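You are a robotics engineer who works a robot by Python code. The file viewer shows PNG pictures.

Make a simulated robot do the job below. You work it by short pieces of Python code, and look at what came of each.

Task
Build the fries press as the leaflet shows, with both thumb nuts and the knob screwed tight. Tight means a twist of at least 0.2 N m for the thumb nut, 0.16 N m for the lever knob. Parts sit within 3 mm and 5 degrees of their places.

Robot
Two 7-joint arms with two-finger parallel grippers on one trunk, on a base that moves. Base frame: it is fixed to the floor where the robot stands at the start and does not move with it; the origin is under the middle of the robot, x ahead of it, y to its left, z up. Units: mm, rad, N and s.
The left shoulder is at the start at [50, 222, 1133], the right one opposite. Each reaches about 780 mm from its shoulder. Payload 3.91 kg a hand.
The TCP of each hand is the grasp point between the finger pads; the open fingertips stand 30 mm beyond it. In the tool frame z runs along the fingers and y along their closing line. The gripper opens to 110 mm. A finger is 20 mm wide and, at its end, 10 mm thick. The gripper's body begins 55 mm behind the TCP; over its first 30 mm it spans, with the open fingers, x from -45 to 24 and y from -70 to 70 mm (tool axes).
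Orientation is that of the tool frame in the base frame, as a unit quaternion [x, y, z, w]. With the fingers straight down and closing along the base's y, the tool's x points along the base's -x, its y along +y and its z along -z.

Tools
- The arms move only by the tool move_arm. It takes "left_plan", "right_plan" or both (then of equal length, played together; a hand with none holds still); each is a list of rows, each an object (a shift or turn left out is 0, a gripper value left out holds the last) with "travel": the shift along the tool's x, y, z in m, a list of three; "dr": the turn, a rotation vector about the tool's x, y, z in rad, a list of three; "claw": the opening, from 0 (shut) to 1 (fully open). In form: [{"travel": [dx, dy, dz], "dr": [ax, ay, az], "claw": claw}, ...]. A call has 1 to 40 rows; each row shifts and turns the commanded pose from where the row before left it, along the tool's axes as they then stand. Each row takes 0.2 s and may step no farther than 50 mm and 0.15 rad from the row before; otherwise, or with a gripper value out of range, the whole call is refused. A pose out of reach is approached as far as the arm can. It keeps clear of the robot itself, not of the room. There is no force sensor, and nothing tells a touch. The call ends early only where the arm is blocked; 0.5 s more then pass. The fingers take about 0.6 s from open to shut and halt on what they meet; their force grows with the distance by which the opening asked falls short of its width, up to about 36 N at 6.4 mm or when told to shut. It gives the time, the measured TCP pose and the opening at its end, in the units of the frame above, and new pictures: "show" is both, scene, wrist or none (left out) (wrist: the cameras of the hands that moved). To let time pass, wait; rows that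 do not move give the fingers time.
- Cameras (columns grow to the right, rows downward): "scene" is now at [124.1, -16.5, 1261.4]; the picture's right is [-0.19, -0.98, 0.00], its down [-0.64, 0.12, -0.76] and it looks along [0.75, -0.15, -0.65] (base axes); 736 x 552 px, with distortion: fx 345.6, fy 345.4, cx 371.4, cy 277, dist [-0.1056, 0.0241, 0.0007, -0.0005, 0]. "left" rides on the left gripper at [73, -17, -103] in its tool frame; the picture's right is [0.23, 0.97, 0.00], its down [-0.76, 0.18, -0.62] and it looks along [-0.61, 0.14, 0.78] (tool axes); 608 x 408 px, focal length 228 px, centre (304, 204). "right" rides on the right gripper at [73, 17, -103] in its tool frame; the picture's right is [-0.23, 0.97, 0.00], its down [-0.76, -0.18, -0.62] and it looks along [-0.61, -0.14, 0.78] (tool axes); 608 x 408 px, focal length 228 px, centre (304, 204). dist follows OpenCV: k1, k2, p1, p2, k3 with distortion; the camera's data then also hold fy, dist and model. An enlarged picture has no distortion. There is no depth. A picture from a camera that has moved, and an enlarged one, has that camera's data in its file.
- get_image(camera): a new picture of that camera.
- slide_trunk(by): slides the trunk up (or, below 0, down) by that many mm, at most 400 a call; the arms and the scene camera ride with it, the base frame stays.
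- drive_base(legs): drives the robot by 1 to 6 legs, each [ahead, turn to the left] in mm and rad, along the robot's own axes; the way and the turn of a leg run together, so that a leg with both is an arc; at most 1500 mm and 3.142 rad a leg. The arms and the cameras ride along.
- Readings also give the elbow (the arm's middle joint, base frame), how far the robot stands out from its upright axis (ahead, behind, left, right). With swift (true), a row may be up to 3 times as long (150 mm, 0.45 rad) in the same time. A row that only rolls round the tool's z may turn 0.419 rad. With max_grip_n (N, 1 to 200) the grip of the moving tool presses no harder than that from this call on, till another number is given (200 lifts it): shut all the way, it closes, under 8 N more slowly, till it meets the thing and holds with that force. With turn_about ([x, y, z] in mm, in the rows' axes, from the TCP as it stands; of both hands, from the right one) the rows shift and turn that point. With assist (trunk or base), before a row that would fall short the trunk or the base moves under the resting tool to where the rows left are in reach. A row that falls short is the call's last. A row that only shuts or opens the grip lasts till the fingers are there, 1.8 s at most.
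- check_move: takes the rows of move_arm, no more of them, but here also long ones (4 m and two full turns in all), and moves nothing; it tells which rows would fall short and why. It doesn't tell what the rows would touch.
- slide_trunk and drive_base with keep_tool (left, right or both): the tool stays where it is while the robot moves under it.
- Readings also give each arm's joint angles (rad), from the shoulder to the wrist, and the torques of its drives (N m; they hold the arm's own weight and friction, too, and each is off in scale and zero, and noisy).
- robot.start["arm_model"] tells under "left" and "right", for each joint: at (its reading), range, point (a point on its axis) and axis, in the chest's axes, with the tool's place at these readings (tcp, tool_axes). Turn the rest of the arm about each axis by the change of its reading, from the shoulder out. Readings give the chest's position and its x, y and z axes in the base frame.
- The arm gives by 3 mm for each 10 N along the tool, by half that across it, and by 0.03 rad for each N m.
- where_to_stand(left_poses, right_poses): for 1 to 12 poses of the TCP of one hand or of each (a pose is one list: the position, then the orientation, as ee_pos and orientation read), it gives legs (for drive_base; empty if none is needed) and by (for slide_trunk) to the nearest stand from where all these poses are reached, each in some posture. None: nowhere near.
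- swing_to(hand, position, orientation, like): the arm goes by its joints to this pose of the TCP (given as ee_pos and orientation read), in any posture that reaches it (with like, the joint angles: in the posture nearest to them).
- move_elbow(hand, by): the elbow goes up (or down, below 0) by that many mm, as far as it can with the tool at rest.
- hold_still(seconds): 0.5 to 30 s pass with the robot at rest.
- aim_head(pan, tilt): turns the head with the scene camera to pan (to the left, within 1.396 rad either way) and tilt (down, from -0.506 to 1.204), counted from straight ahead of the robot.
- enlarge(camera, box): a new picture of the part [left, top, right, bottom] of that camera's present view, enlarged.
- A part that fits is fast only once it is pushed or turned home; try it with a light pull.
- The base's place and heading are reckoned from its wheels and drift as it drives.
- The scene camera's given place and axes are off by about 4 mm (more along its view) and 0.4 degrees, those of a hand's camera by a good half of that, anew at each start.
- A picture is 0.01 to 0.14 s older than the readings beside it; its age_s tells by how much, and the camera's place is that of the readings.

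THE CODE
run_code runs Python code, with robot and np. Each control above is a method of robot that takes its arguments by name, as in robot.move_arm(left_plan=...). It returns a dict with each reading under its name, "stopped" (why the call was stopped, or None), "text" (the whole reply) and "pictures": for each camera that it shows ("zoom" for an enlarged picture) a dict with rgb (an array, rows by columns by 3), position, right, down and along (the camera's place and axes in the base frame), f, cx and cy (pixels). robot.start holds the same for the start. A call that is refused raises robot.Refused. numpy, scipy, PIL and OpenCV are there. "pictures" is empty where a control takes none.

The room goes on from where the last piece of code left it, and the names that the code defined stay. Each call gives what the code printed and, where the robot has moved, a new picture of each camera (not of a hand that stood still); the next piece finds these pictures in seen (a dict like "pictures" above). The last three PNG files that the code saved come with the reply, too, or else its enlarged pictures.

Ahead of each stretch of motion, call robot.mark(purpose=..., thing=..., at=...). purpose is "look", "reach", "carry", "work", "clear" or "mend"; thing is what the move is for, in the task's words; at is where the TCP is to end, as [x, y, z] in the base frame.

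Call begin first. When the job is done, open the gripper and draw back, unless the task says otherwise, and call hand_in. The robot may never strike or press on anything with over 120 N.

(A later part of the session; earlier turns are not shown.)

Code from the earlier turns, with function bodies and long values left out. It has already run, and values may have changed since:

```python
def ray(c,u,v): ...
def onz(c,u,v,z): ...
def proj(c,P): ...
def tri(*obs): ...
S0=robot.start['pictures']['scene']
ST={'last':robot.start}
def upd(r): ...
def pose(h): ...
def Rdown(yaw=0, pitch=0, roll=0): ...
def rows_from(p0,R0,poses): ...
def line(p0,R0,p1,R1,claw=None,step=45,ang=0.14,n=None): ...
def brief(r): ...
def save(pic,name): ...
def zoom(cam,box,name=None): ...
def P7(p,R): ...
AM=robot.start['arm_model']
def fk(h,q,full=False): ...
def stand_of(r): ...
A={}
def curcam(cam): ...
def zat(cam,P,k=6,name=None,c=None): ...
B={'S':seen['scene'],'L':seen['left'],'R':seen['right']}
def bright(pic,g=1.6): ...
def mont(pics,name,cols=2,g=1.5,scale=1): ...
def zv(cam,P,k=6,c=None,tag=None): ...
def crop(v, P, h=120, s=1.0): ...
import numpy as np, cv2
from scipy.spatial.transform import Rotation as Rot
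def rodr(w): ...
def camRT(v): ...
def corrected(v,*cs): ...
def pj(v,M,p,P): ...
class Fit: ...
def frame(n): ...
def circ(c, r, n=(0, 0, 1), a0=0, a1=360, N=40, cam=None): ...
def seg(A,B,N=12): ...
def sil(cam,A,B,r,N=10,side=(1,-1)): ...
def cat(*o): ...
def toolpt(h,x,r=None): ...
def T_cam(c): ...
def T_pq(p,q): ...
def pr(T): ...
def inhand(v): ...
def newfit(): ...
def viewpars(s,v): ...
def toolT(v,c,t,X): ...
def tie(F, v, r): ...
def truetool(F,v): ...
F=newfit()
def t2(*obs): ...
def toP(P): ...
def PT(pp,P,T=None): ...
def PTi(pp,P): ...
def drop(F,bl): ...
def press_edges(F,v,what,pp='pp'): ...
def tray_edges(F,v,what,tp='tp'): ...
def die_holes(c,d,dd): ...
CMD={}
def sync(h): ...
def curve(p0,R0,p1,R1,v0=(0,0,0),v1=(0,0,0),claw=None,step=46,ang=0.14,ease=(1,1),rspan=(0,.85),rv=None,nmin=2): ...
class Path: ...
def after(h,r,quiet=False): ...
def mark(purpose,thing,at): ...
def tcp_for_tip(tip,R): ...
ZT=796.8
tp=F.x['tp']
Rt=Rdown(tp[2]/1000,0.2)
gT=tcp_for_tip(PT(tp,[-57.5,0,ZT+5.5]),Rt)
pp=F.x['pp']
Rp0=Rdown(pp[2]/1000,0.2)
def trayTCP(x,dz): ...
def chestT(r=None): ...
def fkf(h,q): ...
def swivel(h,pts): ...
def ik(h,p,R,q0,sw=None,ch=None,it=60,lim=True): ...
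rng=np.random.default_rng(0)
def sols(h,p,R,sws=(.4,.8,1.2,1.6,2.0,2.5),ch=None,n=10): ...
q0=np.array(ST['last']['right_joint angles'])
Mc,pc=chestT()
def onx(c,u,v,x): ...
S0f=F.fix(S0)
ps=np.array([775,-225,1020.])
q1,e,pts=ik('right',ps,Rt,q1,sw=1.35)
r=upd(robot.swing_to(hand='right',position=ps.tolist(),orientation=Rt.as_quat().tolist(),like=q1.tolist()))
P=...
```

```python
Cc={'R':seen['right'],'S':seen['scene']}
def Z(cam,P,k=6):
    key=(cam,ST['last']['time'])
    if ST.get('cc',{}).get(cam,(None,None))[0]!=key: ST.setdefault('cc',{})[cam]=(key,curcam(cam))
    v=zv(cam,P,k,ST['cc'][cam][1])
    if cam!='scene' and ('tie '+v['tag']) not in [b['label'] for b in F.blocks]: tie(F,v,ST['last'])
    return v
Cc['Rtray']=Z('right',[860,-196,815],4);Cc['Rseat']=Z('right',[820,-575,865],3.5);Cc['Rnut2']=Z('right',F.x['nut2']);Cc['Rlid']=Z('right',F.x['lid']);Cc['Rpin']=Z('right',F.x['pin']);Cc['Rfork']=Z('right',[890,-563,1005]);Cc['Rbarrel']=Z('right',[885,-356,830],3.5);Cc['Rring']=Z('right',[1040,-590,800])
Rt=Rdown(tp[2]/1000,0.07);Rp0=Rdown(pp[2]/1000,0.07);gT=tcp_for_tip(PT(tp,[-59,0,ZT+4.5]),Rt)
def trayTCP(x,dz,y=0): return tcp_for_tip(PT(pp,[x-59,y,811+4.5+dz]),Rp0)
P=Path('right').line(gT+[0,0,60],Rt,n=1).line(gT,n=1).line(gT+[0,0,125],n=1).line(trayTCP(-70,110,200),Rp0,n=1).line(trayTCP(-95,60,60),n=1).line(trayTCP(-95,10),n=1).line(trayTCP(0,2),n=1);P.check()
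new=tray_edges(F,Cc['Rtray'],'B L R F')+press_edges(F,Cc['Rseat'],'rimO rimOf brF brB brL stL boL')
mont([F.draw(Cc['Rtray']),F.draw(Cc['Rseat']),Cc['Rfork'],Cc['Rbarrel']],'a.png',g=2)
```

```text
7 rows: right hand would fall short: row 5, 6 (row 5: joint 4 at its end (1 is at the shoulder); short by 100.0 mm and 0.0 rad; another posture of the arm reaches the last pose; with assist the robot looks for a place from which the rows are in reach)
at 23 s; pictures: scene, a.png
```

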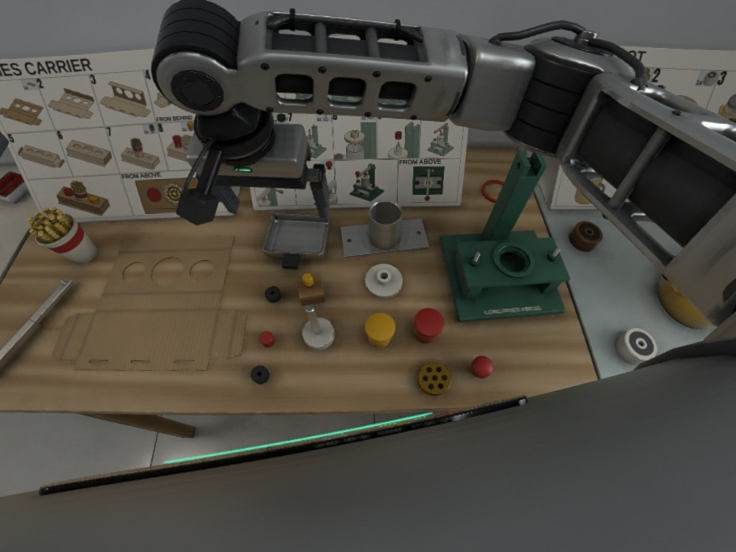

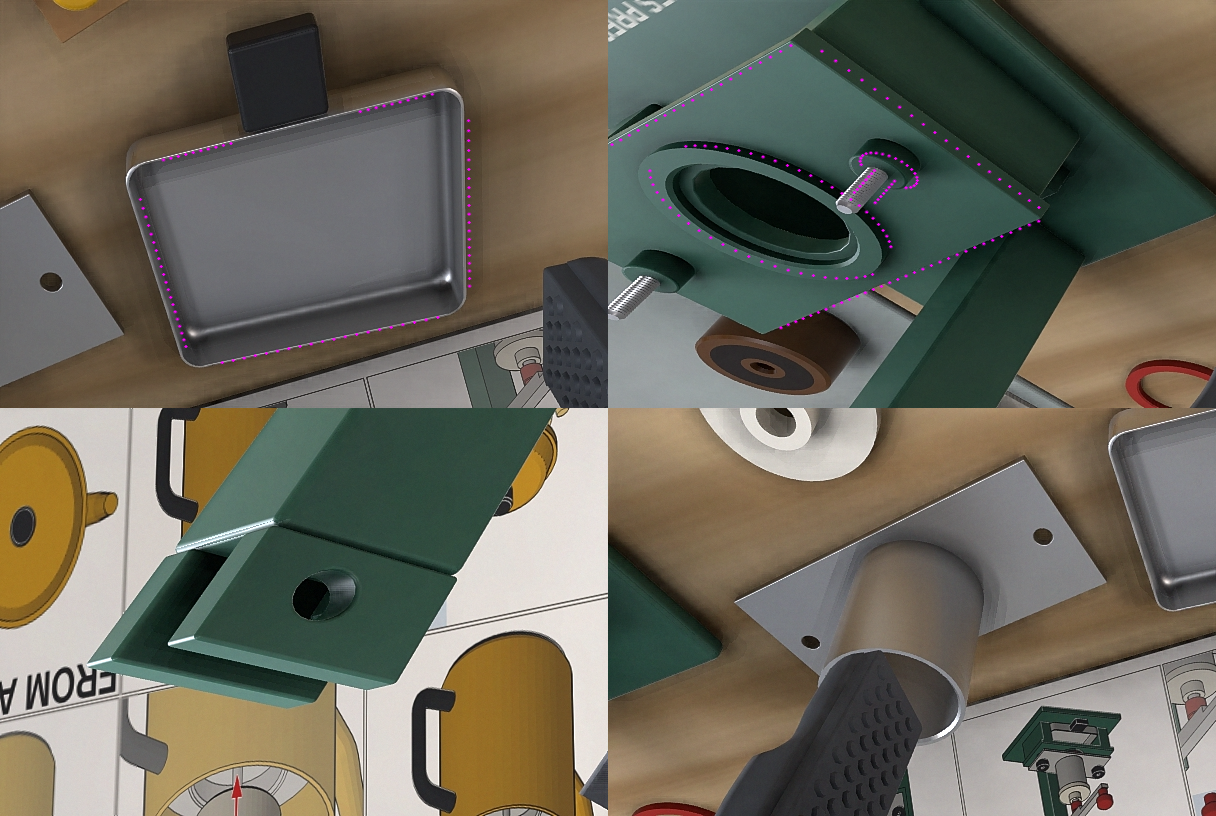

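```python
tagp=lambda v:'t_'+v['tag']
F.refine((14,9,5),free=[tagp(Cc['Rtray'])],blocks=new+[b for b in F.blocks if b['label']=='tie '+Cc['Rtray']['tag']],thr=1.)
F.refine((4,2),thr=1.)
F.report(new+[b for b in F.blocks if b['kind']=='tie']);F.show('pp','bridge','tp','tray','die','zt','cal_scene','cal_right','cal_Xright',tagp(Cc['Rtray']))
mont([F.draw(Cc['Rtray']),F.draw(Cc['Rseat'])],'a.png',g=2)
Rt_=Cc['Rtray']
for n,a,b in (('hFL',(285,398),(317,29)),('hFR',(376,402),(229,50)),('hBL',(303,337),(326,113)),('hBR',(386,341),(246,132)),('hFLlow',(286,419),(312,14))):
    P_,e=t2((B['Stray'],*a),(Rt_,*b));print(n,PTi(F.x['tp'],P_),e)
```

```text
right23.2 trB 20 / 20 med|r| 0.06 mean 0.03
  right23.2 trL 20 / 20 med|r| 0.29 mean 0.27
  right23.2 trR 20 / 20 med|r| 1.93 mean -1.68
  right23.2 trF 20 / 20 med|r| 0.07 mean 0.04
  right23.2 rimO 24 / 24 med|r| 0.15 mean -0.04
  right23.2 rimOf 24 / 24 med|r| 0.17 mean 0.18
  right23.2 brF 8 / 32 med|r| 0.27 mean -0.28
  right23.2 brB 30 / 32 med|r| 0.16 mean -0.01
  right23.2 brL 20 / 20 med|r| 0.23 mean -0.03
  right23.2 stL 16 / 16 med|r| 0.33 mean -0.28
  right23.2 boL 20 / 20 med|r| 0.47 mean 0.51
   tie left16.0 [ 1.  -0.2  0.1  0.  -0.1 -0.2]
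   tie right16.0 [-0.2  2.5 -0.7 -0.2  0.1  0.1]
   tie right23.2 [-0.9 -0.3  0.8  0.1 -0.  -0.3]
pp [ 819.708 -574.409  183.558] +- [0.73 0.6  1.39]
bridge [ 41.833  85.651 867.293] +- [0.09 0.14 1.  ]
tp [ 871.844 -196.39    30.908] +- [0.83 0.5  1.94]
tray [ 44.306  55.402 819.63 ] +- [0.11 0.12 1.13]
die [  632.237  -457.609   811.447 -1436.848] +- [0.71 0.56 1.08 6.16]
zt [799.195] +- [1.17]
cal_scene [ 3.906  2.214  1.993  7.22   2.234 -1.45 ] +- [0.85 0.91 1.11 2.04 1.72 1.78]
cal_right [-0.203 -1.266  0.588  1.74   1.186 -0.063] +- [0.63 0.65 0.95 1.74 1.4  1.38]
cal_Xright [ 0.15  -1.816 -0.136  1.444  1.647 -0.541] +- [0.25 0.4  0.86 1.72 1.38 1.11]
t_right23.2 [ 0.525 -0.237  0.562 -0.019 -1.048  0.096] +- [0.48 0.45 0.45 1.19 1.16 1.06]
hFL [-71.194  13.116 818.316] [0.11, 0.11]
hFR [-69.934 -14.296 816.062] [1.17, 1.17]
hBL [-45.52   12.898 817.843] [0.39, 0.39]
hBR [-44.831 -13.447 816.831] [0.11, 0.11]
hFLlow [-73.84   13.219 811.944] [0.75, 0.75]
at 23 s; pictures: a.png
```

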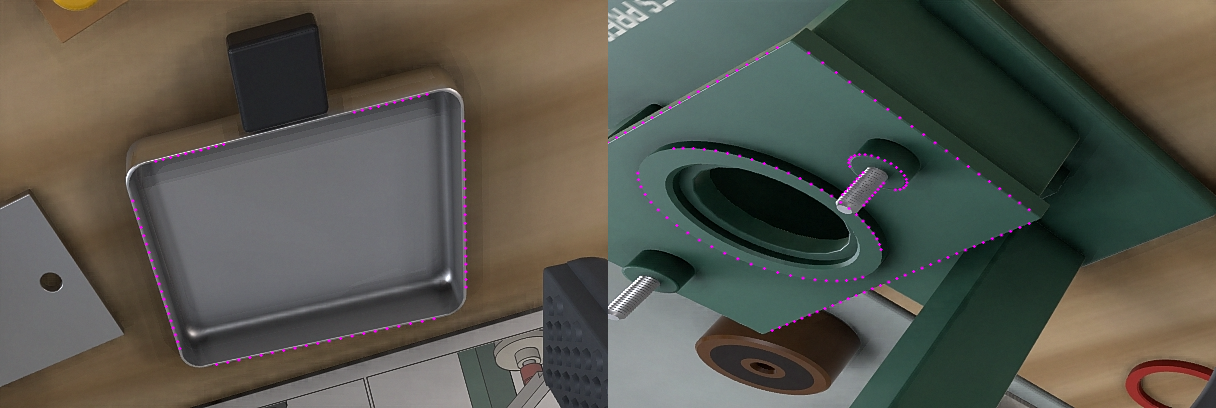

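```python
ZT=799.5;tp=F.x['tp'].copy();Rt=Rdown(tp[2]/1000,0.07);gT=tcp_for_tip(PT(tp,[-59,0,ZT+4.5]),Rt)
mark('reach','tray',gT)
r=Path('right').curve(gT,Rt,v0=(10,8,-40),v1=(0,0,70),claw=.45,ease=(1,1)).go()
D={'Rtray':Z('right',PT(tp,[-25,0,815]),2),'Sgrip':Z('scene',PT(tp,[-59,0,850]),3.5)}
new=tray_edges(F,D['Rtray'],'L R F')
mont([F.draw(D['Rtray']),D['Sgrip']],'a.png',g=2)
```

```text
t 24.8 right [ 810.2 -199.3  834.8] err [-0.6 -1.   0.9] [ 1. -4.  5.] gap 49.4 
  q [1.07, -0.063, -1.545, 1.035, 1.03, -1.361, 1.422] tq [12.14, -2.25, 3.61, 2.25, -0.2, -0.15, -0.06] elbow [741.5, -475.0, 1090.5] chest z 1232.1 stopped: None
at 25 s; pictures: scene, right, a.png
```

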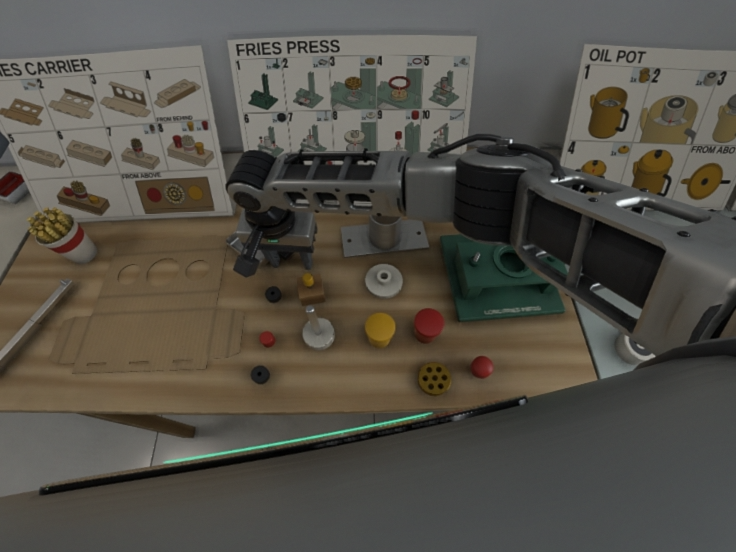

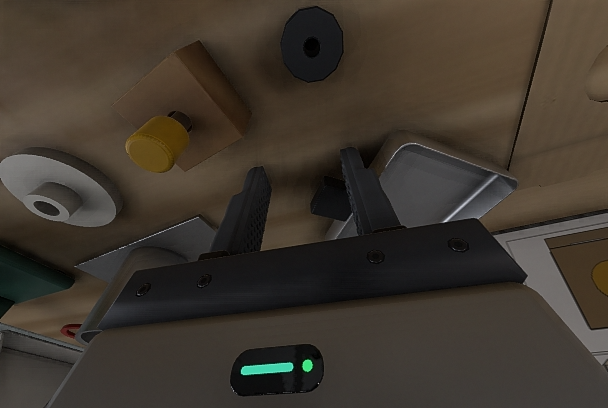

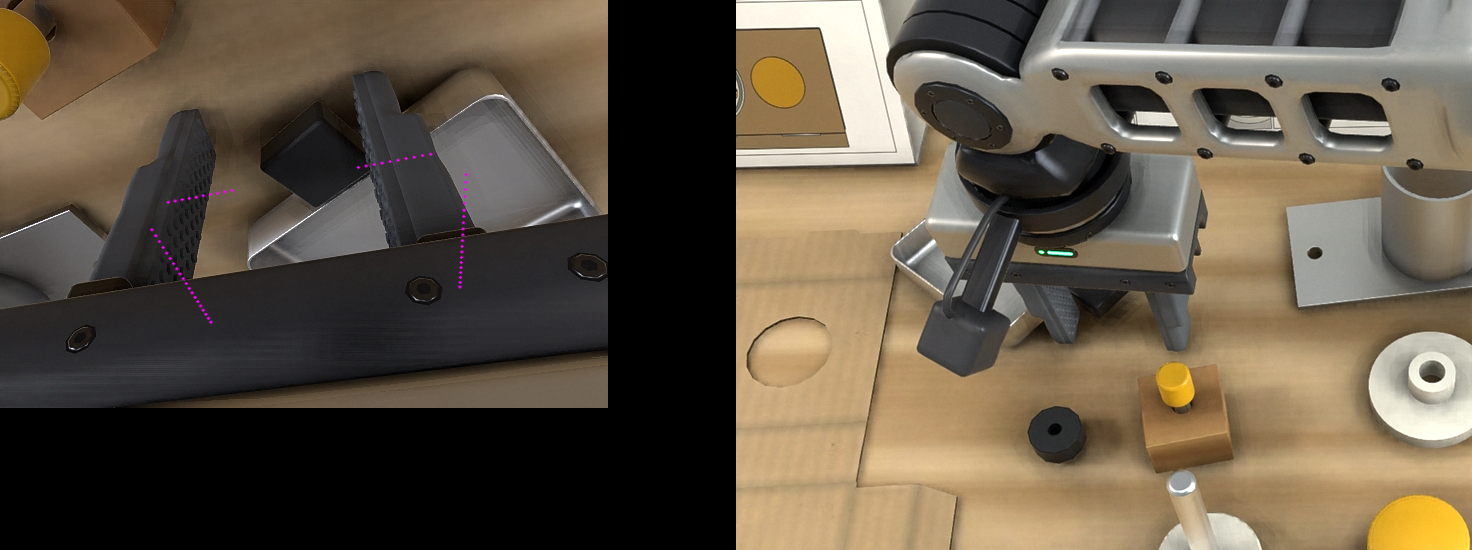

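```python
drop(F,new)
v=D['Rtray'];vf=F.fix(v);zr=F.x['tray'][2]
a=onz(vf,250,229,zr);b=onz(vf,490,95,zr);c=onz(vf,515,107,zr);d=onz(vf,590,205,zr);print(a,b,c,d)
yw=np.arctan2(*(d-c)[[1,0]]);print(yw,np.arctan2(*(b-a)[[1,0]])-np.pi/2)
ex=np.array([np.cos(yw),np.sin(yw),0]);ey=np.array([-ex[1],ex[0],0])
cen=ex*(b@ex+44.3)+ey*(c@ey-55.4);print(cen)
F.par('tp2',[cen[0],cen[1],yw*1000])
D['Rnut2']=Z('right',F.x['nut2'],4);D['Rpin']=Z('right',F.x['pin'],4);D['Rlid']=Z('right',F.x['lid'],3);D['Rtray2']=Z('right',PT(F.x['tp2'],[-40,10,815]),2.3)
def polymask(v,*polys):
    m=np.zeros(v['rgb'].shape[:2],np.uint8)
    for p in polys: cv2.fillPoly(m,[np.array(p,np.int32)],1)
    v['mask']=m
polymask(v,[(345,65),(395,65),(435,110),(490,228),(608,205),(608,408),(0,408),(0,290),(380,240)])
new=tray_edges(F,v,'L R F',tp='tp2')
F.refine((8,5,3),free=['tp2'],blocks=new,thr=1.);F.show('tp2');F.report(new)
mont([F.draw(v,2),D['Rtray2'],D['Rnut2'],D['Rpin'],D['Rlid']],'a.png',cols=3,g=2)
```

```text
[ 848.507 -217.712  819.63 ] [ 807.876 -137.37   819.63 ] [ 813.588 -129.77   819.63 ] [861.874 -97.775 819.63 ]
0.5851895311135354 0.4682207975156407
[ 873.648 -156.431    0.   ]
tp2 [ 873.481 -156.582  607.341] +- [0.2  0.15 4.55]
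  right24.8 trL 18 / 20 med|r| 0.28 mean -0.02
  right24.8 trR 0 / 20 med|r| 0.00 mean 0.00
  right24.8 trF 13 / 20 med|r| 0.21 mean 0.02
at 25 s; pictures: a.png
```

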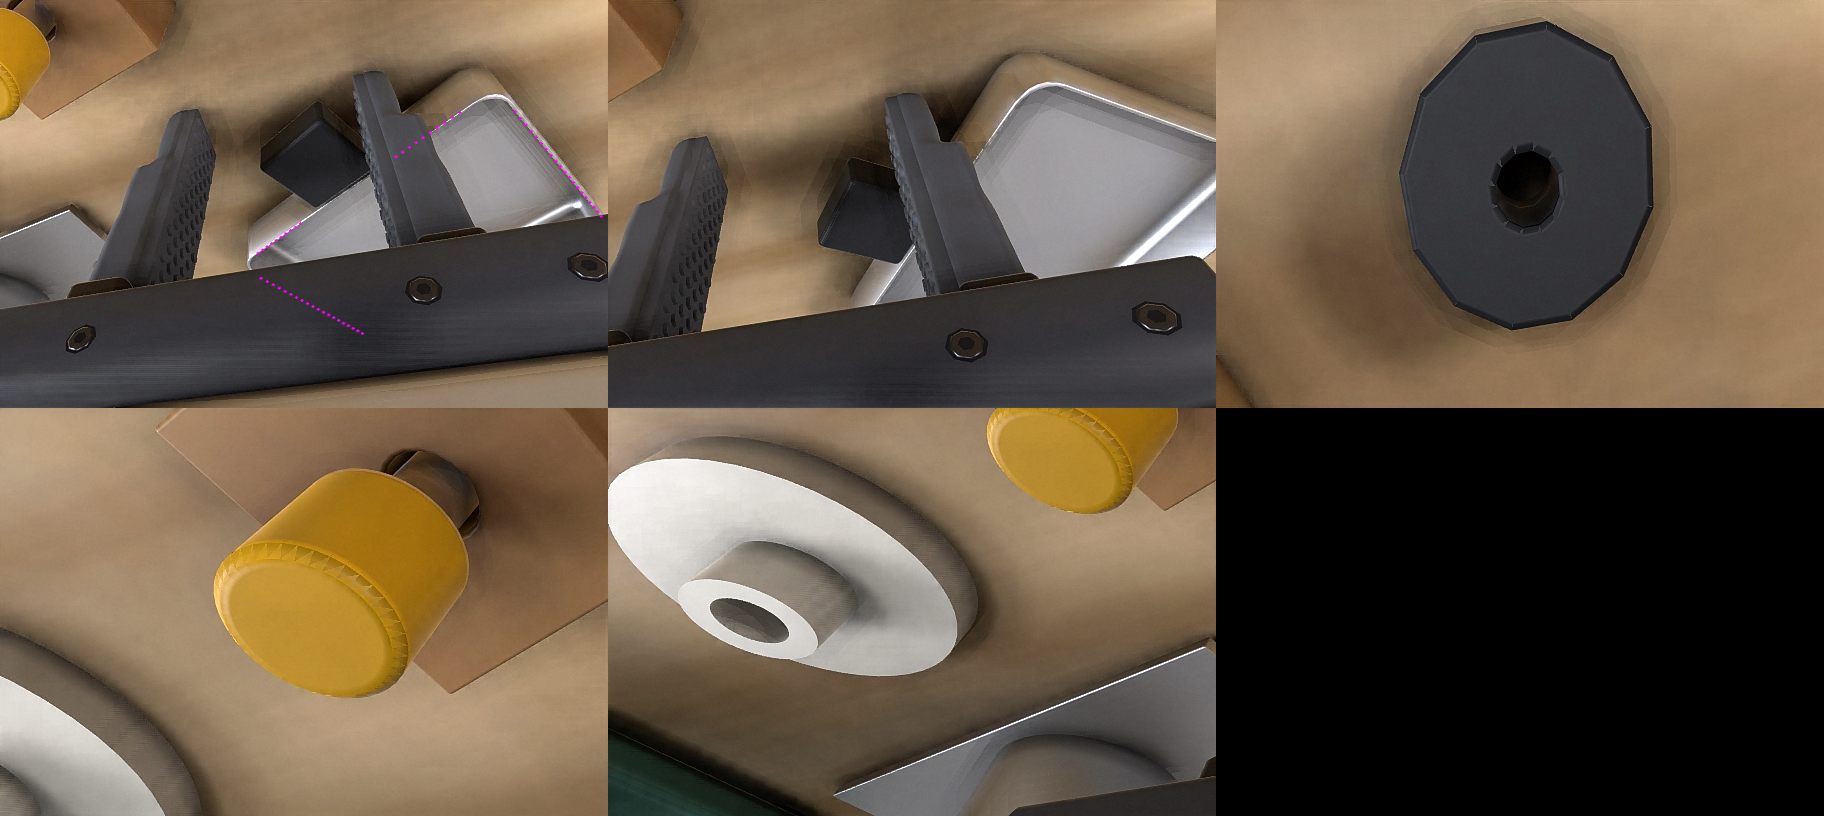

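```python
drop(F,new)
rr=robot.get_image(camera='right');print({k:v for k,v in rr.items() if k!='pictures'})
c=rr['pictures']['right'];print(c['position'],seen['right']['position'],D['Rtray']['position'],D['Rtray2']['position'])
D['R']=c;D['R']['cam']='right';D['R']['tag']='right24.9'
D['Rt3']=zv('right',[840,-150,815],1.8,c,tag='right24.9')
D['St3']=zv('scene',[840,-150,815],3,tag='scene24.9')
D['Lt3']=zv('left',[840,-150,815],4,tag='left24.9')
mont([D['Rt3'],D['St3'],D['Lt3']],'a.png',cols=3,g=2)
```

```text
{'stopped': None, 'text': 'taken', 'taken': ''}
[ 729.3 -183.2  932.4] [ 728.4 -184.   932.7] [ 728.4 -183.6  932.8] [ 729.3 -183.2  932.4]
at 25 s; pictures: none, as the robot has not moved
```

View /workdir/runs/start0/a.png

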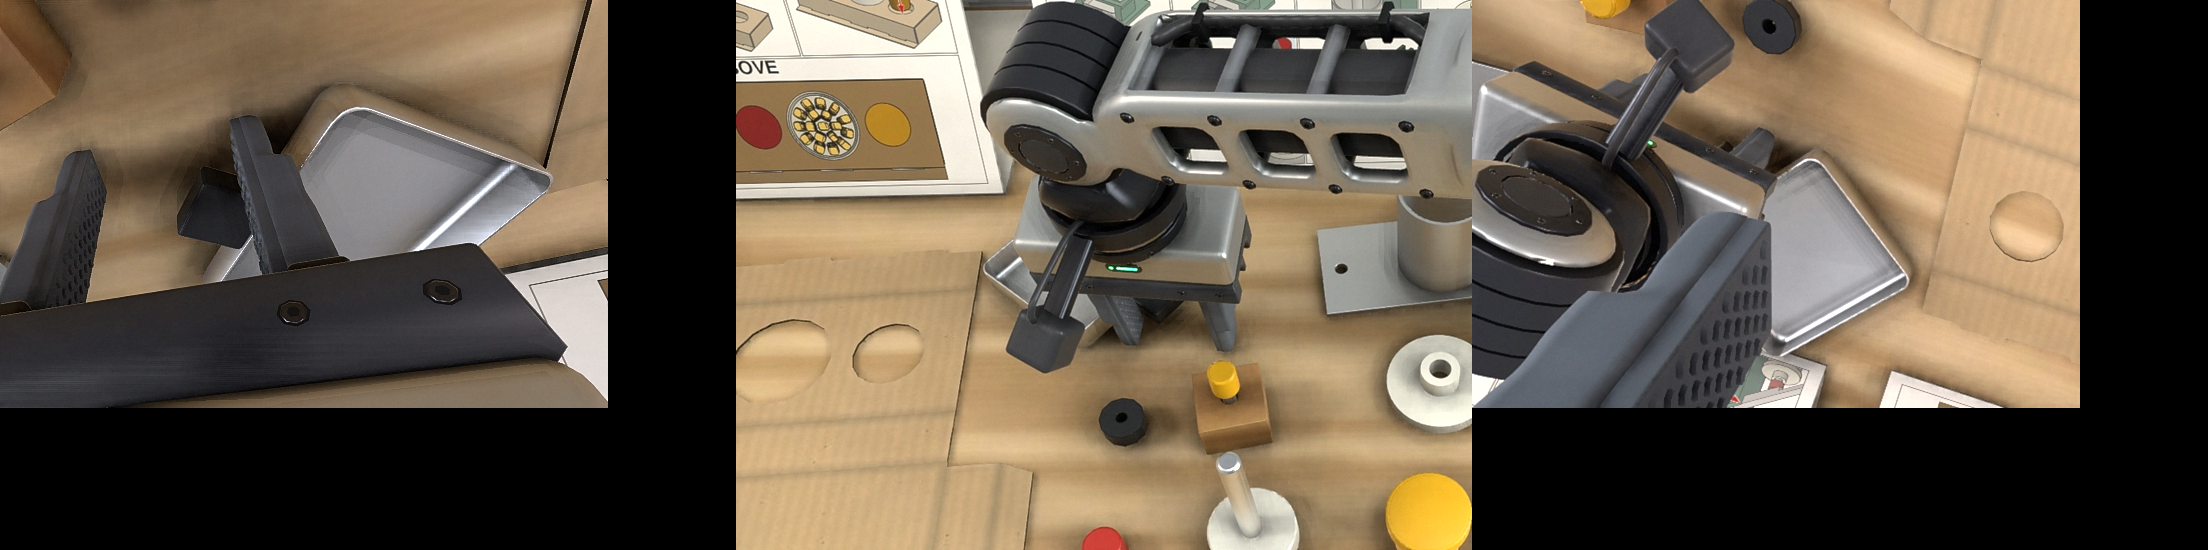

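```python
v=D['Rt3'];vf=F.fix(v);l=D['Lt3'];lf=F.fix(l);s_=D['St3']
c=onz(vf,375,108,zr);d=onz(vf,535,170,zr);b=onz(vf,320,135,zr);print(b,c,d)
yw=np.arctan2(*(d-c)[[1,0]]);ex=np.array([np.cos(yw),np.sin(yw),0]);ey=np.array([-ex[1],ex[0],0])
cen=ex*(b@ex+44.3)+ey*(c@ey-55.4);print(cen,yw)
F.par('tp2',[cen[0],cen[1],yw*1000])
polymask(v,[(220,110),(265,110),(300,160),(350,255),(475,238),(520,280),(608,408),(0,408),(0,300),(250,270)])
polymask(l,[(0,0),(305,0),(305,200),(305,408),(0,408)])
new=tray_edges(F,v,'L B F',tp='tp2')+tray_edges(F,l,'L B',tp='tp2')
F.refine((8,5,3),free=['tp2','t_left24.9'],blocks=new,thr=1.);F.show('tp2');F.report(new)
mont([F.draw(v,2),F.draw(l,2)],'a.png',cols=2,g=2)
tp=F.x['tp2'].copy();print('handle',PT(tp,[-60,0,0]));p,R=pose('right')
for sx in (-10,10):
    for sy in (-35,-25,25,35): print(sx,sy,PTi(tp,p+R.apply([sx,sy,30])))
```

```text
[ 805.315 -147.462  819.63 ] [ 799.187 -131.812  819.63 ] [834.448 -75.113 819.63 ]
[ 864.317 -131.987    0.   ] 1.0144311831194286
tp2 [ 865.407 -131.549 1030.231] +- [0.17 0.24 4.41]
  right24.9 trB 5 / 20 med|r| 0.21 mean -0.22
  right24.9 trL 20 / 20 med|r| 0.11 mean 0.06
  right24.9 trF 8 / 20 med|r| 0.60 mean -1.17
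  left24.9 trB 20 / 20 med|r| 0.43 mean 0.31
  left24.9 trL 20 / 20 med|r| 0.16 mean -0.13
handle [ 834.53  -182.994    0.   ]
-10 -35 [-109.513  -16.618  805.655]
-10 -25 [-101.076  -11.251  805.646]
-10 25 [-58.888  15.586 805.598]
-10 35 [-50.45   20.953 805.588]
10 -35 [-120.22     0.21   804.176]
10 -25 [-111.782    5.578  804.167]
10 25 [-69.594  32.414 804.119]
10 35 [-61.157  37.781 804.109]
at 25 s; pictures: a.png
```

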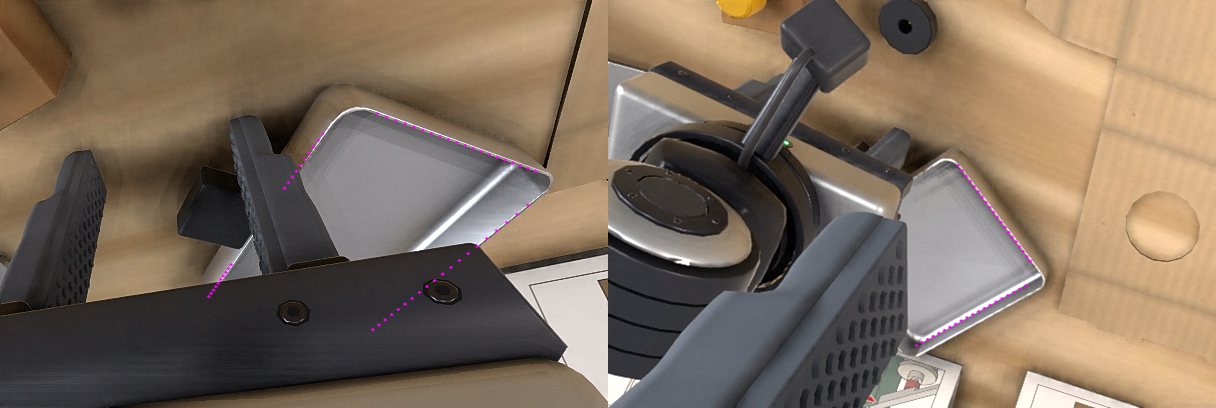

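```python
drop(F,new)
Rt=Rdown(tp[2]/1000,0.07);gT=tcp_for_tip(PT(tp,[-61,0,ZT+4.5]),Rt)
mark('mend','tray',gT)
P=Path('right').by([-1.5,-2,10],n=1).by([0,0,20],n=1).curve(gT+[0,0,24],Rt,v0=(0,0,12),v1=(0,0,8),rspan=(0,1)).wait()
r=P.go()
```

```text
t 27.7 right [ 833.2 -185.9  857.2] err [ 0.3 -0.2 -0.7] [-1.  3. -2.] gap 49.0 
  q [1.157, -0.079, -1.562, 0.944, 1.185, -1.302, 0.33] tq [13.06, -2.76, 3.89, 1.53, -0.13, 0.0, 0.0] elbow [749.2, -465.4, 1116.6] chest z 1231.9 stopped: None
at 28 s; pictures: scene, right
```

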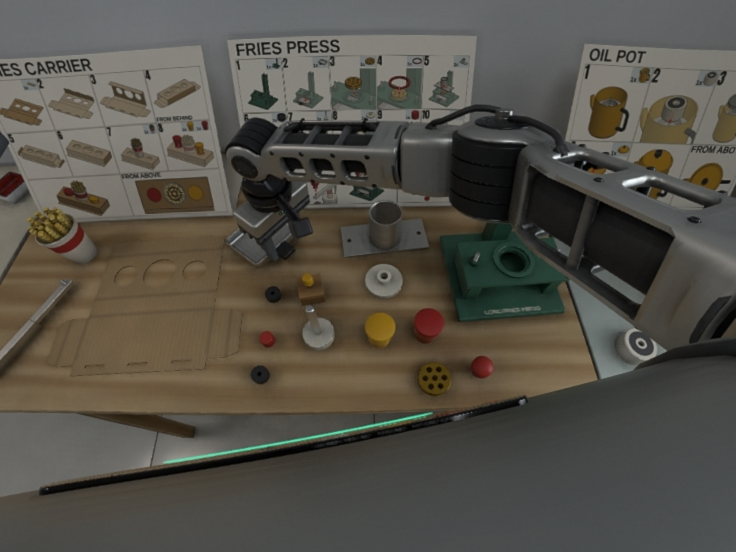

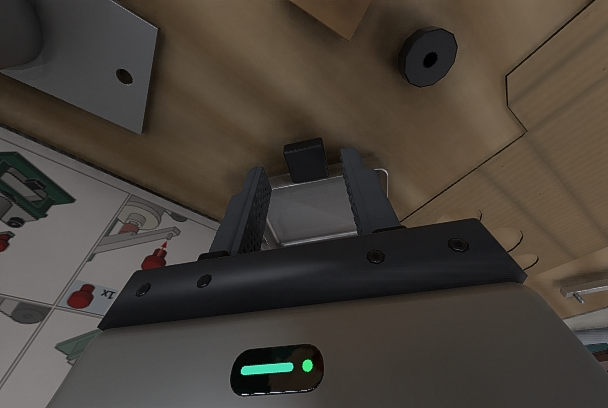

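```python
def body_mask(v,gap=None):
    # hides the gripper's own body and fingers in a hand camera's view
    ih=inhand(v);M,p=F.cam(ih);g=(ST['last'][v['cam']+'_finger_gap'] if gap is None else gap)/2
    m=np.zeros(v['rgb'].shape[:2],np.uint8)
    def hull(P):
        q=pj(ih,M,p,np.array(P,float));cv2.fillConvexPoly(m,cv2.convexHull(np.clip(q,-2e4,2e4).astype(np.int32)),1)
    hull([[x,y,z] for x in (-45,23) for y in (-72,72) for z in (-53.5,-100)])
    for s in (-1,1):
        hull([[x,s*(g+y),z] for x in (-11,11) for y in (-1.5,11.5) for z in (31,5)])
        hull([[x,s*(g+y),z] for x,z in ((-12,7),(12,7),(-14,-55),(14,-55)) for y in (-1.5,18)])
    v['mask']=m;return v
def ZH(h,P,k): return body_mask(Z(h,P,k))
def tint(v,im):
    if v.get('mask') is not None and im.shape[:2]==v['mask'].shape:
        cs,_=cv2.findContours(v['mask'],cv2.RETR_LIST,cv2.CHAIN_APPROX_SIMPLE);im=np.ascontiguousarray(im);cv2.drawContours(im,cs,-1,(0,200,255),1)
    return im
v=ZH('right',PT(tp,[-35,0,815]),1.6);F.par('tp3',tp)
new=tray_edges(F,v,'L R F',tp='tp3');ties=lambda *vs:[b for b in F.blocks if any(b['label']=='tie '+v['tag'] for v in vs)]
F.refine((8,5,3),free=['tp3',tagp(v)],blocks=new+ties(v),thr=1.);F.show('tp3');F.report(new)
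p,R=truetool(F,v);print('tip in tray frame',PTi(F.x['tp3'],p+R.apply([0,0,30])),'yaw',(R*Rdown(0,.07).inv()).as_rotvec())
mont([tint(v,F.draw(v,2))],'a.png',cols=1)
```

```text
tp3 [ 864.293 -131.704 1076.496] +- [  1.5    7.38 236.22]
  right27.7 trL 0 / 20 med|r| 0.00 mean 0.00
  right27.7 trR 2 / 20 med|r| 1.01 mean -0.45
  right27.7 trF 3 / 20 med|r| 0.22 mean 0.01
tip in tray frame [-59.424   0.238 827.465] yaw [-0.     0.003  1.032]
at 28 s; pictures: a.png
```

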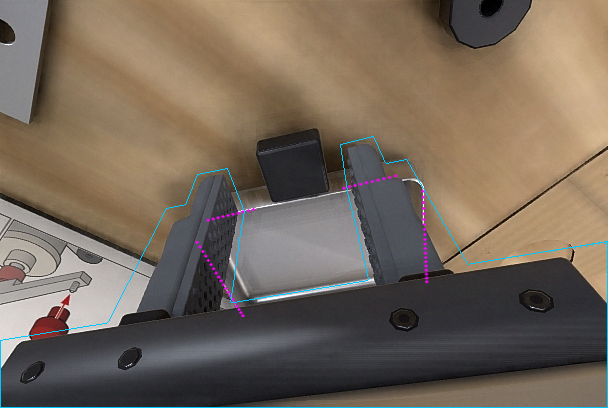

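```python
drop(F,new)
mark('reach','tray',gT)
r=Path('right').by([0,0,-10],n=1).by([0,0,-9],n=1).by([0,0,-4.5],n=1).wait().grip(0).go()
if 22<r['right_finger_gap']<31:
    up=gT+[-10,-15,105]
    mark('carry','tray',up)
    r=Path('right').by([0,0,8],n=1).by([0,0,17],n=1).curve(up,Rdown(0.75,0.07),v0=(0,0,40),ease=(0,1),rspan=(.3,1)).wait().go()
```

```text
t 29.1 right [ 833.1 -186.1  834.5] err [ 0.2 -0.4  0.1] [-1.  3. -2.] gap 27.3 
  q [1.115, -0.106, -1.571, 0.869, 1.166, -1.257, 0.295] tq [13.26, -2.16, 3.63, 1.48, -0.15, -0.03, 0.01] elbow [740.2, -460.4, 1104.5] chest z 1231.9 stopped: None
t 30.7 right [ 821.7 -200.9  939.6] err [-1.2 -0.2  0.7] [4. 1. 0.] gap 27.3 
  q [1.281, 0.038, -1.508, 1.248, 1.23, -1.48, 0.759] tq [14.16, -1.52, 5.29, 1.21, -0.12, -0.02, -0.11] elbow [776.4, -496.9, 1149.1] chest z 1231.6 stopped: None
at 31 s; pictures: scene, right
```

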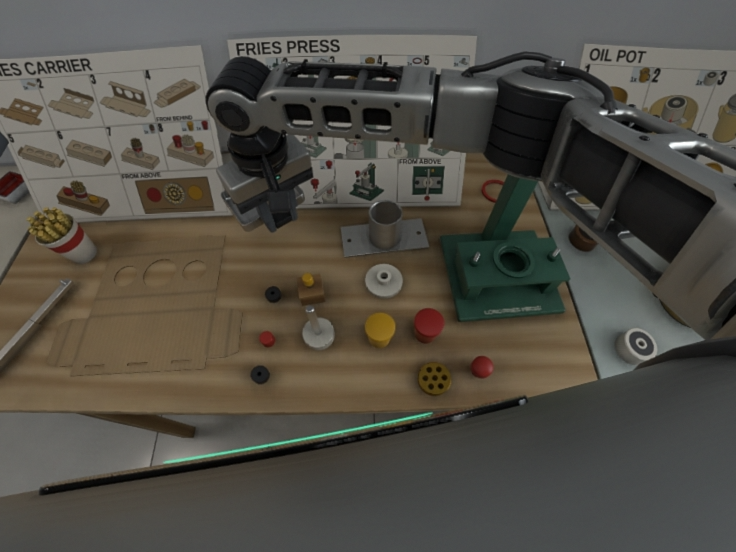

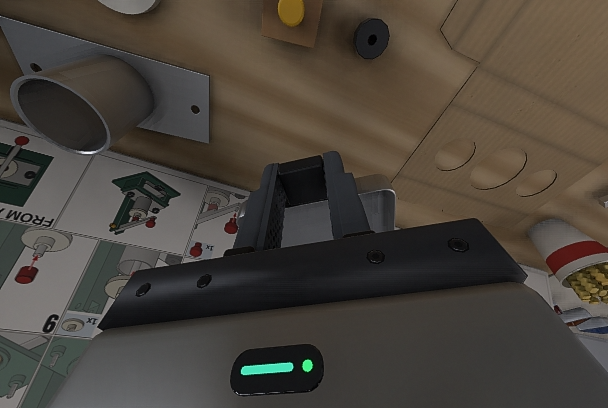

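```python
mark('carry','tray',[668,-602,852])
P=Path('right').curve([690,-390,948],Rdown(0.43,0.07),v0=(0,-50,12),v1=(50,40,0),rspan=(0,1));r=P.go()
def drive(legs,**k):
    b0=np.array(ST['last']['robot x, y, heading']);r=upd(robot.drive_base(legs=legs,**k));b1=np.array(r['robot x, y, heading'])
    for h in ('left','right'): sync(h)
    brief(r);return r
r=drive([[0,-0.25]])
```

```text
t 32.6 right [ 691.2 -390.7  948.9] err [ 1.2 -0.7  0.9] [-3. -2. -4.] gap 27.3 
  q [1.157, 0.623, -1.553, 2.304, 1.1, -1.623, 1.524] tq [8.94, 0.02, 4.12, 2.0, -0.17, -0.13, 0.0] elbow [769.5, -668.8, 1126.3] chest z 1232.2 stopped: None
left [707.0, -116.2, 1221.5] [-0.021, 1.0, 0.0, 0.0] gap 110.0 q [2.019, 1.115, -1.424, 2.068, -1.11, 1.944, -2.086]
right [680.9, -466.1, 948.1] [-0.086, 0.996, 0.004, 0.035] gap 27.3 q [1.155, 0.623, -1.552, 2.302, 1.1, -1.625, 1.531]
t 33.9 stopped None chest [390.2, -389.1, 1232.2] base [388.1, -388.8, 0.038]
at 34 s; pictures: scene, right, left
```

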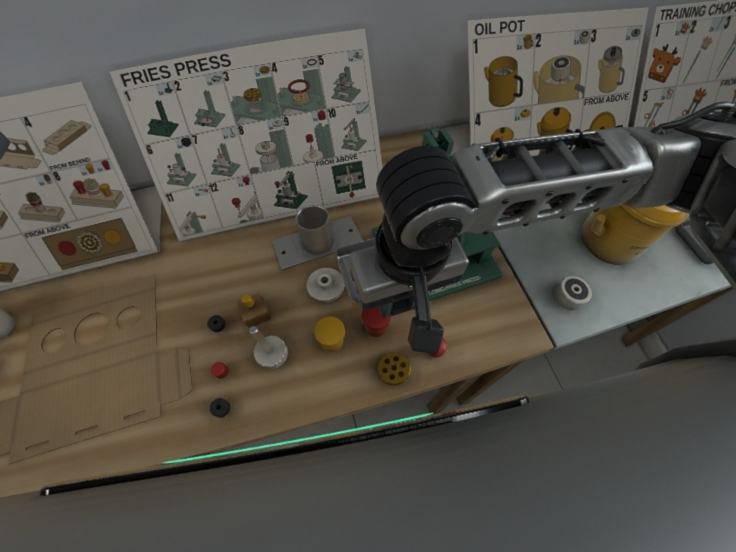

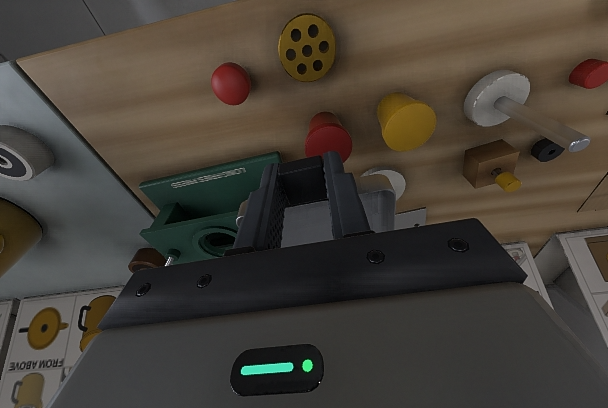

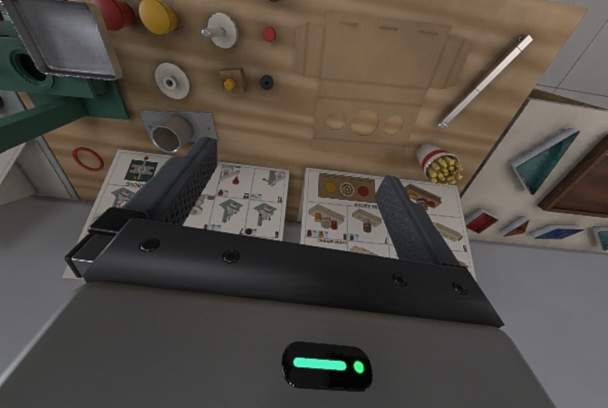

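```python
EC=np.array([388.,-388,0])
def epo(e,M,p):
    Q=rodr(np.array([0,0,e[2]/1000]));return Q@M,Q@(p-EC)+EC+[e[0],e[1],0]
def camE(v,c,t,e): return epo(e,*corrected(v,c,t))
F.par('ep0',np.zeros(3),1e-6);F.fixed.add('ep0');ST['ep']='ep0'
def viewpars(s,v):
    s.par('cal_'+v['cam'],np.zeros(6),[3,3,5,6,6,6] if v['cam']=='scene' else [2.5,2.5,3,4,4,4],keep=True)
    s.par('t_'+v['tag'],np.zeros(6),[.55,.55,.55,1.5,1.5,1.5],keep=True)
    return ['cal_'+v['cam'],'t_'+v['tag'],v.get('ep','ep0')]
def _cam(s,v): return camE(v,*[s.x[n] for n in s.viewpars(v)])
def _point(s,v,uv,names,fn=None,sig=1.5,label=''):
    if isinstance(names,str): names=[names]
    fn=fn or (lambda P:P[:3]);vp=s.viewpars(v);uv=np.array(uv,float)
    def res(c,t,e,*a):
        M,p=camE(v,c,t,e);return (pj(v,M,p,fn(*a))[0]-uv)/sig
    b=dict(names=vp+names,res=res,kind='pt',v=v,label=label or names[0],fn=fn,own=names,uv=uv,sig=sig);s.blocks.append(b);return b
def _edge(s,v,names,fn,sig=1.0,label='',pol=None):
    if isinstance(names,str): names=[names]
    vp=s.viewpars(v);alln=vp+[n for n in dict.fromkeys(names) if n not in vp];ix=[alln.index(n) for n in names]
    b=dict(names=alln,kind='edge',v=v,fn=fn,own=names,sig=sig,label=label or names[0],obs=None,pol=pol)
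    def res(*a):
        if b['obs'] is None or len(b['obs'][0])==0: return np.zeros(0)
        M,p=camE(v,*a[:3]);P,T=fn(p,*[a[i] for i in ix]);idx,q,n=b['obs']
        return ((pj(v,M,p,P[idx])-q)*n).sum(1)/sig/np.sqrt(max(1,len(P)/8))
    b['res']=res;s.blocks.append(b);return b
Fit.viewpars=viewpars;Fit.cam=_cam;Fit.point=_point;Fit.edge=_edge
_toolT=toolT
def toolE(v,c,t,e,X): return epo(e,*_toolT(v,c,t,X))
def tie(F,v,r):
    h=v['cam'];p0=np.array(r[h+'_ee_pos']);R0_=Rot.from_quat(r[h+'_orientation']).as_matrix()
    def res(c,t,X):
        Rm,p=_toolT(v,c,t,X);D=R0_.T@Rm
        return np.r_[(p-p0)/.55,np.array([D[2,1]-D[1,2],D[0,2]-D[2,0],D[1,0]-D[0,1]])*500/1.5]
    b=dict(names=F.viewpars(v)[:2]+['cal_X'+h],res=res,kind='tie',label='tie '+v['tag']);F.blocks.append(b);return b
def toolnames(v): return F.viewpars(v)+['cal_X'+v['cam']]
def truetool(F,v):
    Rm,p=toolE(v,*[F.x[n] for n in toolnames(v)]);return p,Rot.from_matrix(Rm)
def pose(h):
    r=ST['last'];M,p=epo(F.x[ST['ep']],Rot.from_quat(r[h+'_orientation']).as_matrix(),np.array(r[h+'_ee_pos'],float));return p,Rot.from_matrix(M)
def newepoch():
    prev=F.x[ST['ep']];ST['ep']='ep%.0f'%ST['last']['time'];F.par(ST['ep'],prev,[5,5,15])
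def Z(cam,P,k=6):
    # fresh pictures: the tag follows the camera's given place, so that a new rest gets a new tag
    key=(cam,ST['last']['time'],ST.get('piece',0))
    if ST.get('cc',{}).get(cam,(None,None))[0]!=key: ST.setdefault('cc',{})[cam]=(key,curcam(cam))
    c=dict(ST['cc'][cam][1]);c.pop('_M',None);c.update(cam=cam,tag='tmp',ep=ST['ep']);cf=F.fix(c)
    v=zat(cam,P,k,c=cf);v.update(cam=cam,tag=cam+'%.1f'%ST['last']['time'],ep=ST['ep'])
    if cam!='scene' and not ties(v): tie(F,v,ST['last'])
    return v
def T6(x): return rodr(x[3:6]/1000),x[:3]
def held(v,hv,pname,names,fn,label,R0=np.eye(3),**k):
    # edges of a part held by the hand whose view is hv; part pose pname (xyz, rotvec mrad) in the tool frame; fn(cam in part frame,*pars)
    def inpart(cam,Mt,pt,x,*a):
        Mp=Mt@rodr(x[3:6]/1000)@R0;pp_=pt+Mt@x[:3];P,T=fn((cam-pp_)@Mp,*a);return P@Mp.T+pp_,T@Mp.T
    if v['cam']==hv['cam']:
        ih=inhand(v);ih['mask']=v.get('mask');return F.edge(ih,[pname]+names,lambda cam,x,*a:inpart(cam,np.eye(3),np.zeros(3),x,*a),label=label,**k)
    return F.edge(v,toolnames(hv)+[pname]+names,lambda cam,c,t,e,X,x,*a:inpart(cam,*toolE(hv,c,t,e,X),x,*a),label=label,**k)
def heldpose(hv,pname,R0=np.eye(3)):
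    p,R=truetool(F,hv);x=F.x[pname];return p+R.apply(x[:3]),R*Rot.from_rotvec(x[3:6]/1000)*Rot.from_matrix(R0)
def DR(v,g=1.8,**k):
    im=F.draw(v,g,**k)
    if '_ih' in v:
        ih=v['_ih'];M,p=F.cam(ih)
        for b in F.blocks:
            if b.get('v') is ih and b['kind']=='edge':
                for u in pj(ih,M,p,b['fn'](p,*[F.x[n] for n in b['own']])[0]):
                    if np.all(np.abs(u)<1e4): cv2.circle(im,(int(round(u[0]*16)),int(round(u[1]*16))),14,(0,255,0),-1,cv2.LINE_AA,4)
    return im
newepoch()
E={}
E['Rdie']=Z('right',F.x['die'][:3],3);E['Sdie']=Z('scene',F.x['die'][:3],6);E['Rpress']=ZH('right',PT(F.x['pp'],[-40,0,850]),3);E['Rtray']=ZH('right',toolpt('right',[-30,0,20]),2)
E['Ltray']=Z('left',[745,-455,925],3);E['Lseat']=Z('left',[820,-560,870],5);E['Llid']=Z('left',F.x['lid'],6);E['Slid']=Z('scene',F.x['lid'],6);E['Lring']=Z('left',[1040,-590,800],6);E['Lbarrel']=Z('left',[885,-356,830],5);E['Stray']=Z('scene',[745,-455,925],4)
new=[F.edge(E[k],['die','died'],die_holes,label='dieH') for k in ('Rdie','Sdie')]+press_edges(F,E['Rpress'],'brF brR rimO stR')
# the tray in the tool frame: origin at the middle of its rim
Rn=Rdown(0,.07);RT0=Rn.inv().as_matrix();F.par('tih',np.r_[Rn.inv().apply([60.5,0,819.6-804])+[0,0,30],0,0,0],[3,1,2,30,60,30])
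def trayfn(w):
    return dict(B=lambda c,t:seg([t[0],-t[1]+10,0],[t[0],t[1]-10,0],20),L=lambda c,t:seg([-t[0]+10,t[1],0],[t[0]-10,t[1],0],20),R=lambda c,t:seg([-t[0]+10,-t[1],0],[t[0]-10,-t[1],0],20),F=lambda c,t:seg([-t[0],-t[1]+10,0],[-t[0],t[1]-10,0],40))[w]
nt=[held(E['Ltray'],E['Rtray'],'tih',['tray'],trayfn(w),'tr'+w,RT0) for w in 'BLR']+[held(E['Rtray'],E['Rtray'],'tih',['tray'],trayfn(w),'tr'+w,RT0) for w in 'FL']+[held(E['Stray'],E['Rtray'],'tih',['tray'],trayfn(w),'tr'+w,RT0) for w in 'L']
mont([DR(E[k]) for k in ('Rdie','Sdie','Rpress','Rtray','Ltray','Stray')],'a.png',cols=3,scale=.8)
```

```text
at 34 s; pictures: a.png
```

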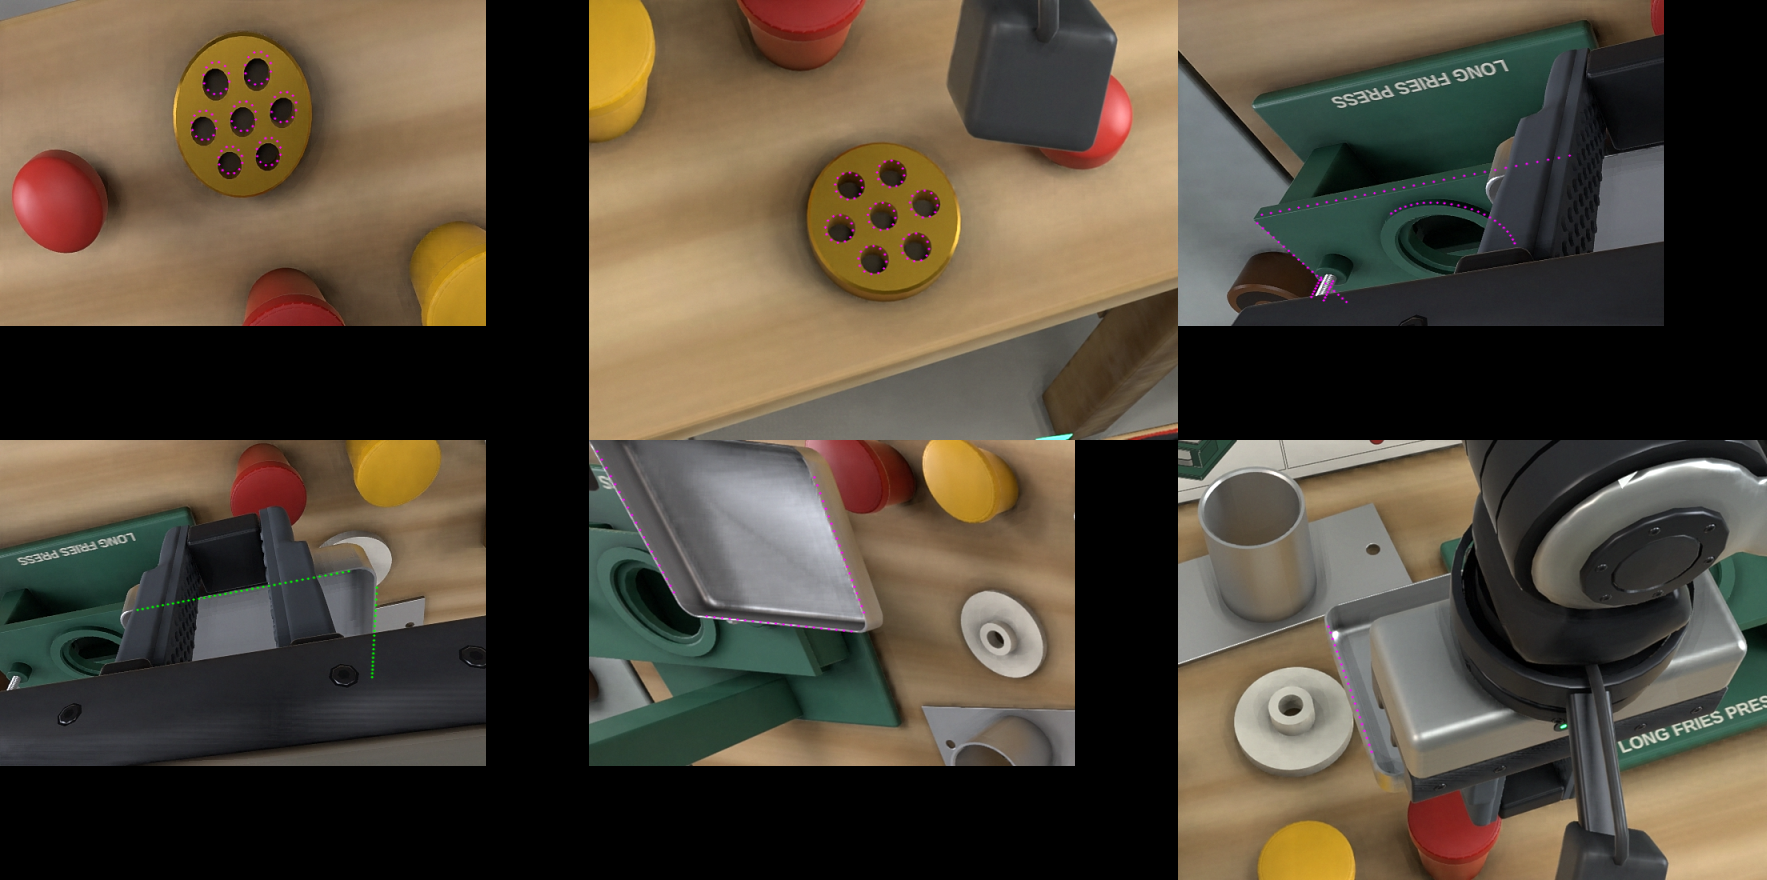

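```python
F.par('lidd',[5.5,10.5,31,10])
def lid_edges(v,name='lid'):
    return [F.edge(v,[name,'lidd'],lambda c,p,d:circ(p,d[0],N=24),label='lidHole'),F.edge(v,[name,'lidd'],lambda c,p,d:circ(p,d[1],a0=-70,a1=70,N=16,cam=c),label='lidBoss'),F.edge(v,[name,'lidd'],lambda c,p,d:circ(p-[0,0,d[3]],d[2],N=48),label='lidTop')]
lv=[B['Slid'],B['Rlid'],B['Llid'],Cc['Rlid'],E['Llid'],E['Slid']]
nl=sum([lid_edges(v) for v in lv],[])
mont([DR(crop(v,F.x['lid'],150)) if 0 else DR(v) for v in lv],'a.png',cols=3,scale=.6)
P,e=t2((E['Lring'],*proj(E['Lring'],[1040,-590,800])),(B['Rseat'],0,0))
B['Lbar']=B['Lbarrel']
mont([E['Lring'],A['Lring'],E['Lbarrel'],B['Sbarrel']],'b.png',cols=2,g=1.7)
```

```text
at 34 s; pictures: a.png, b.png
```

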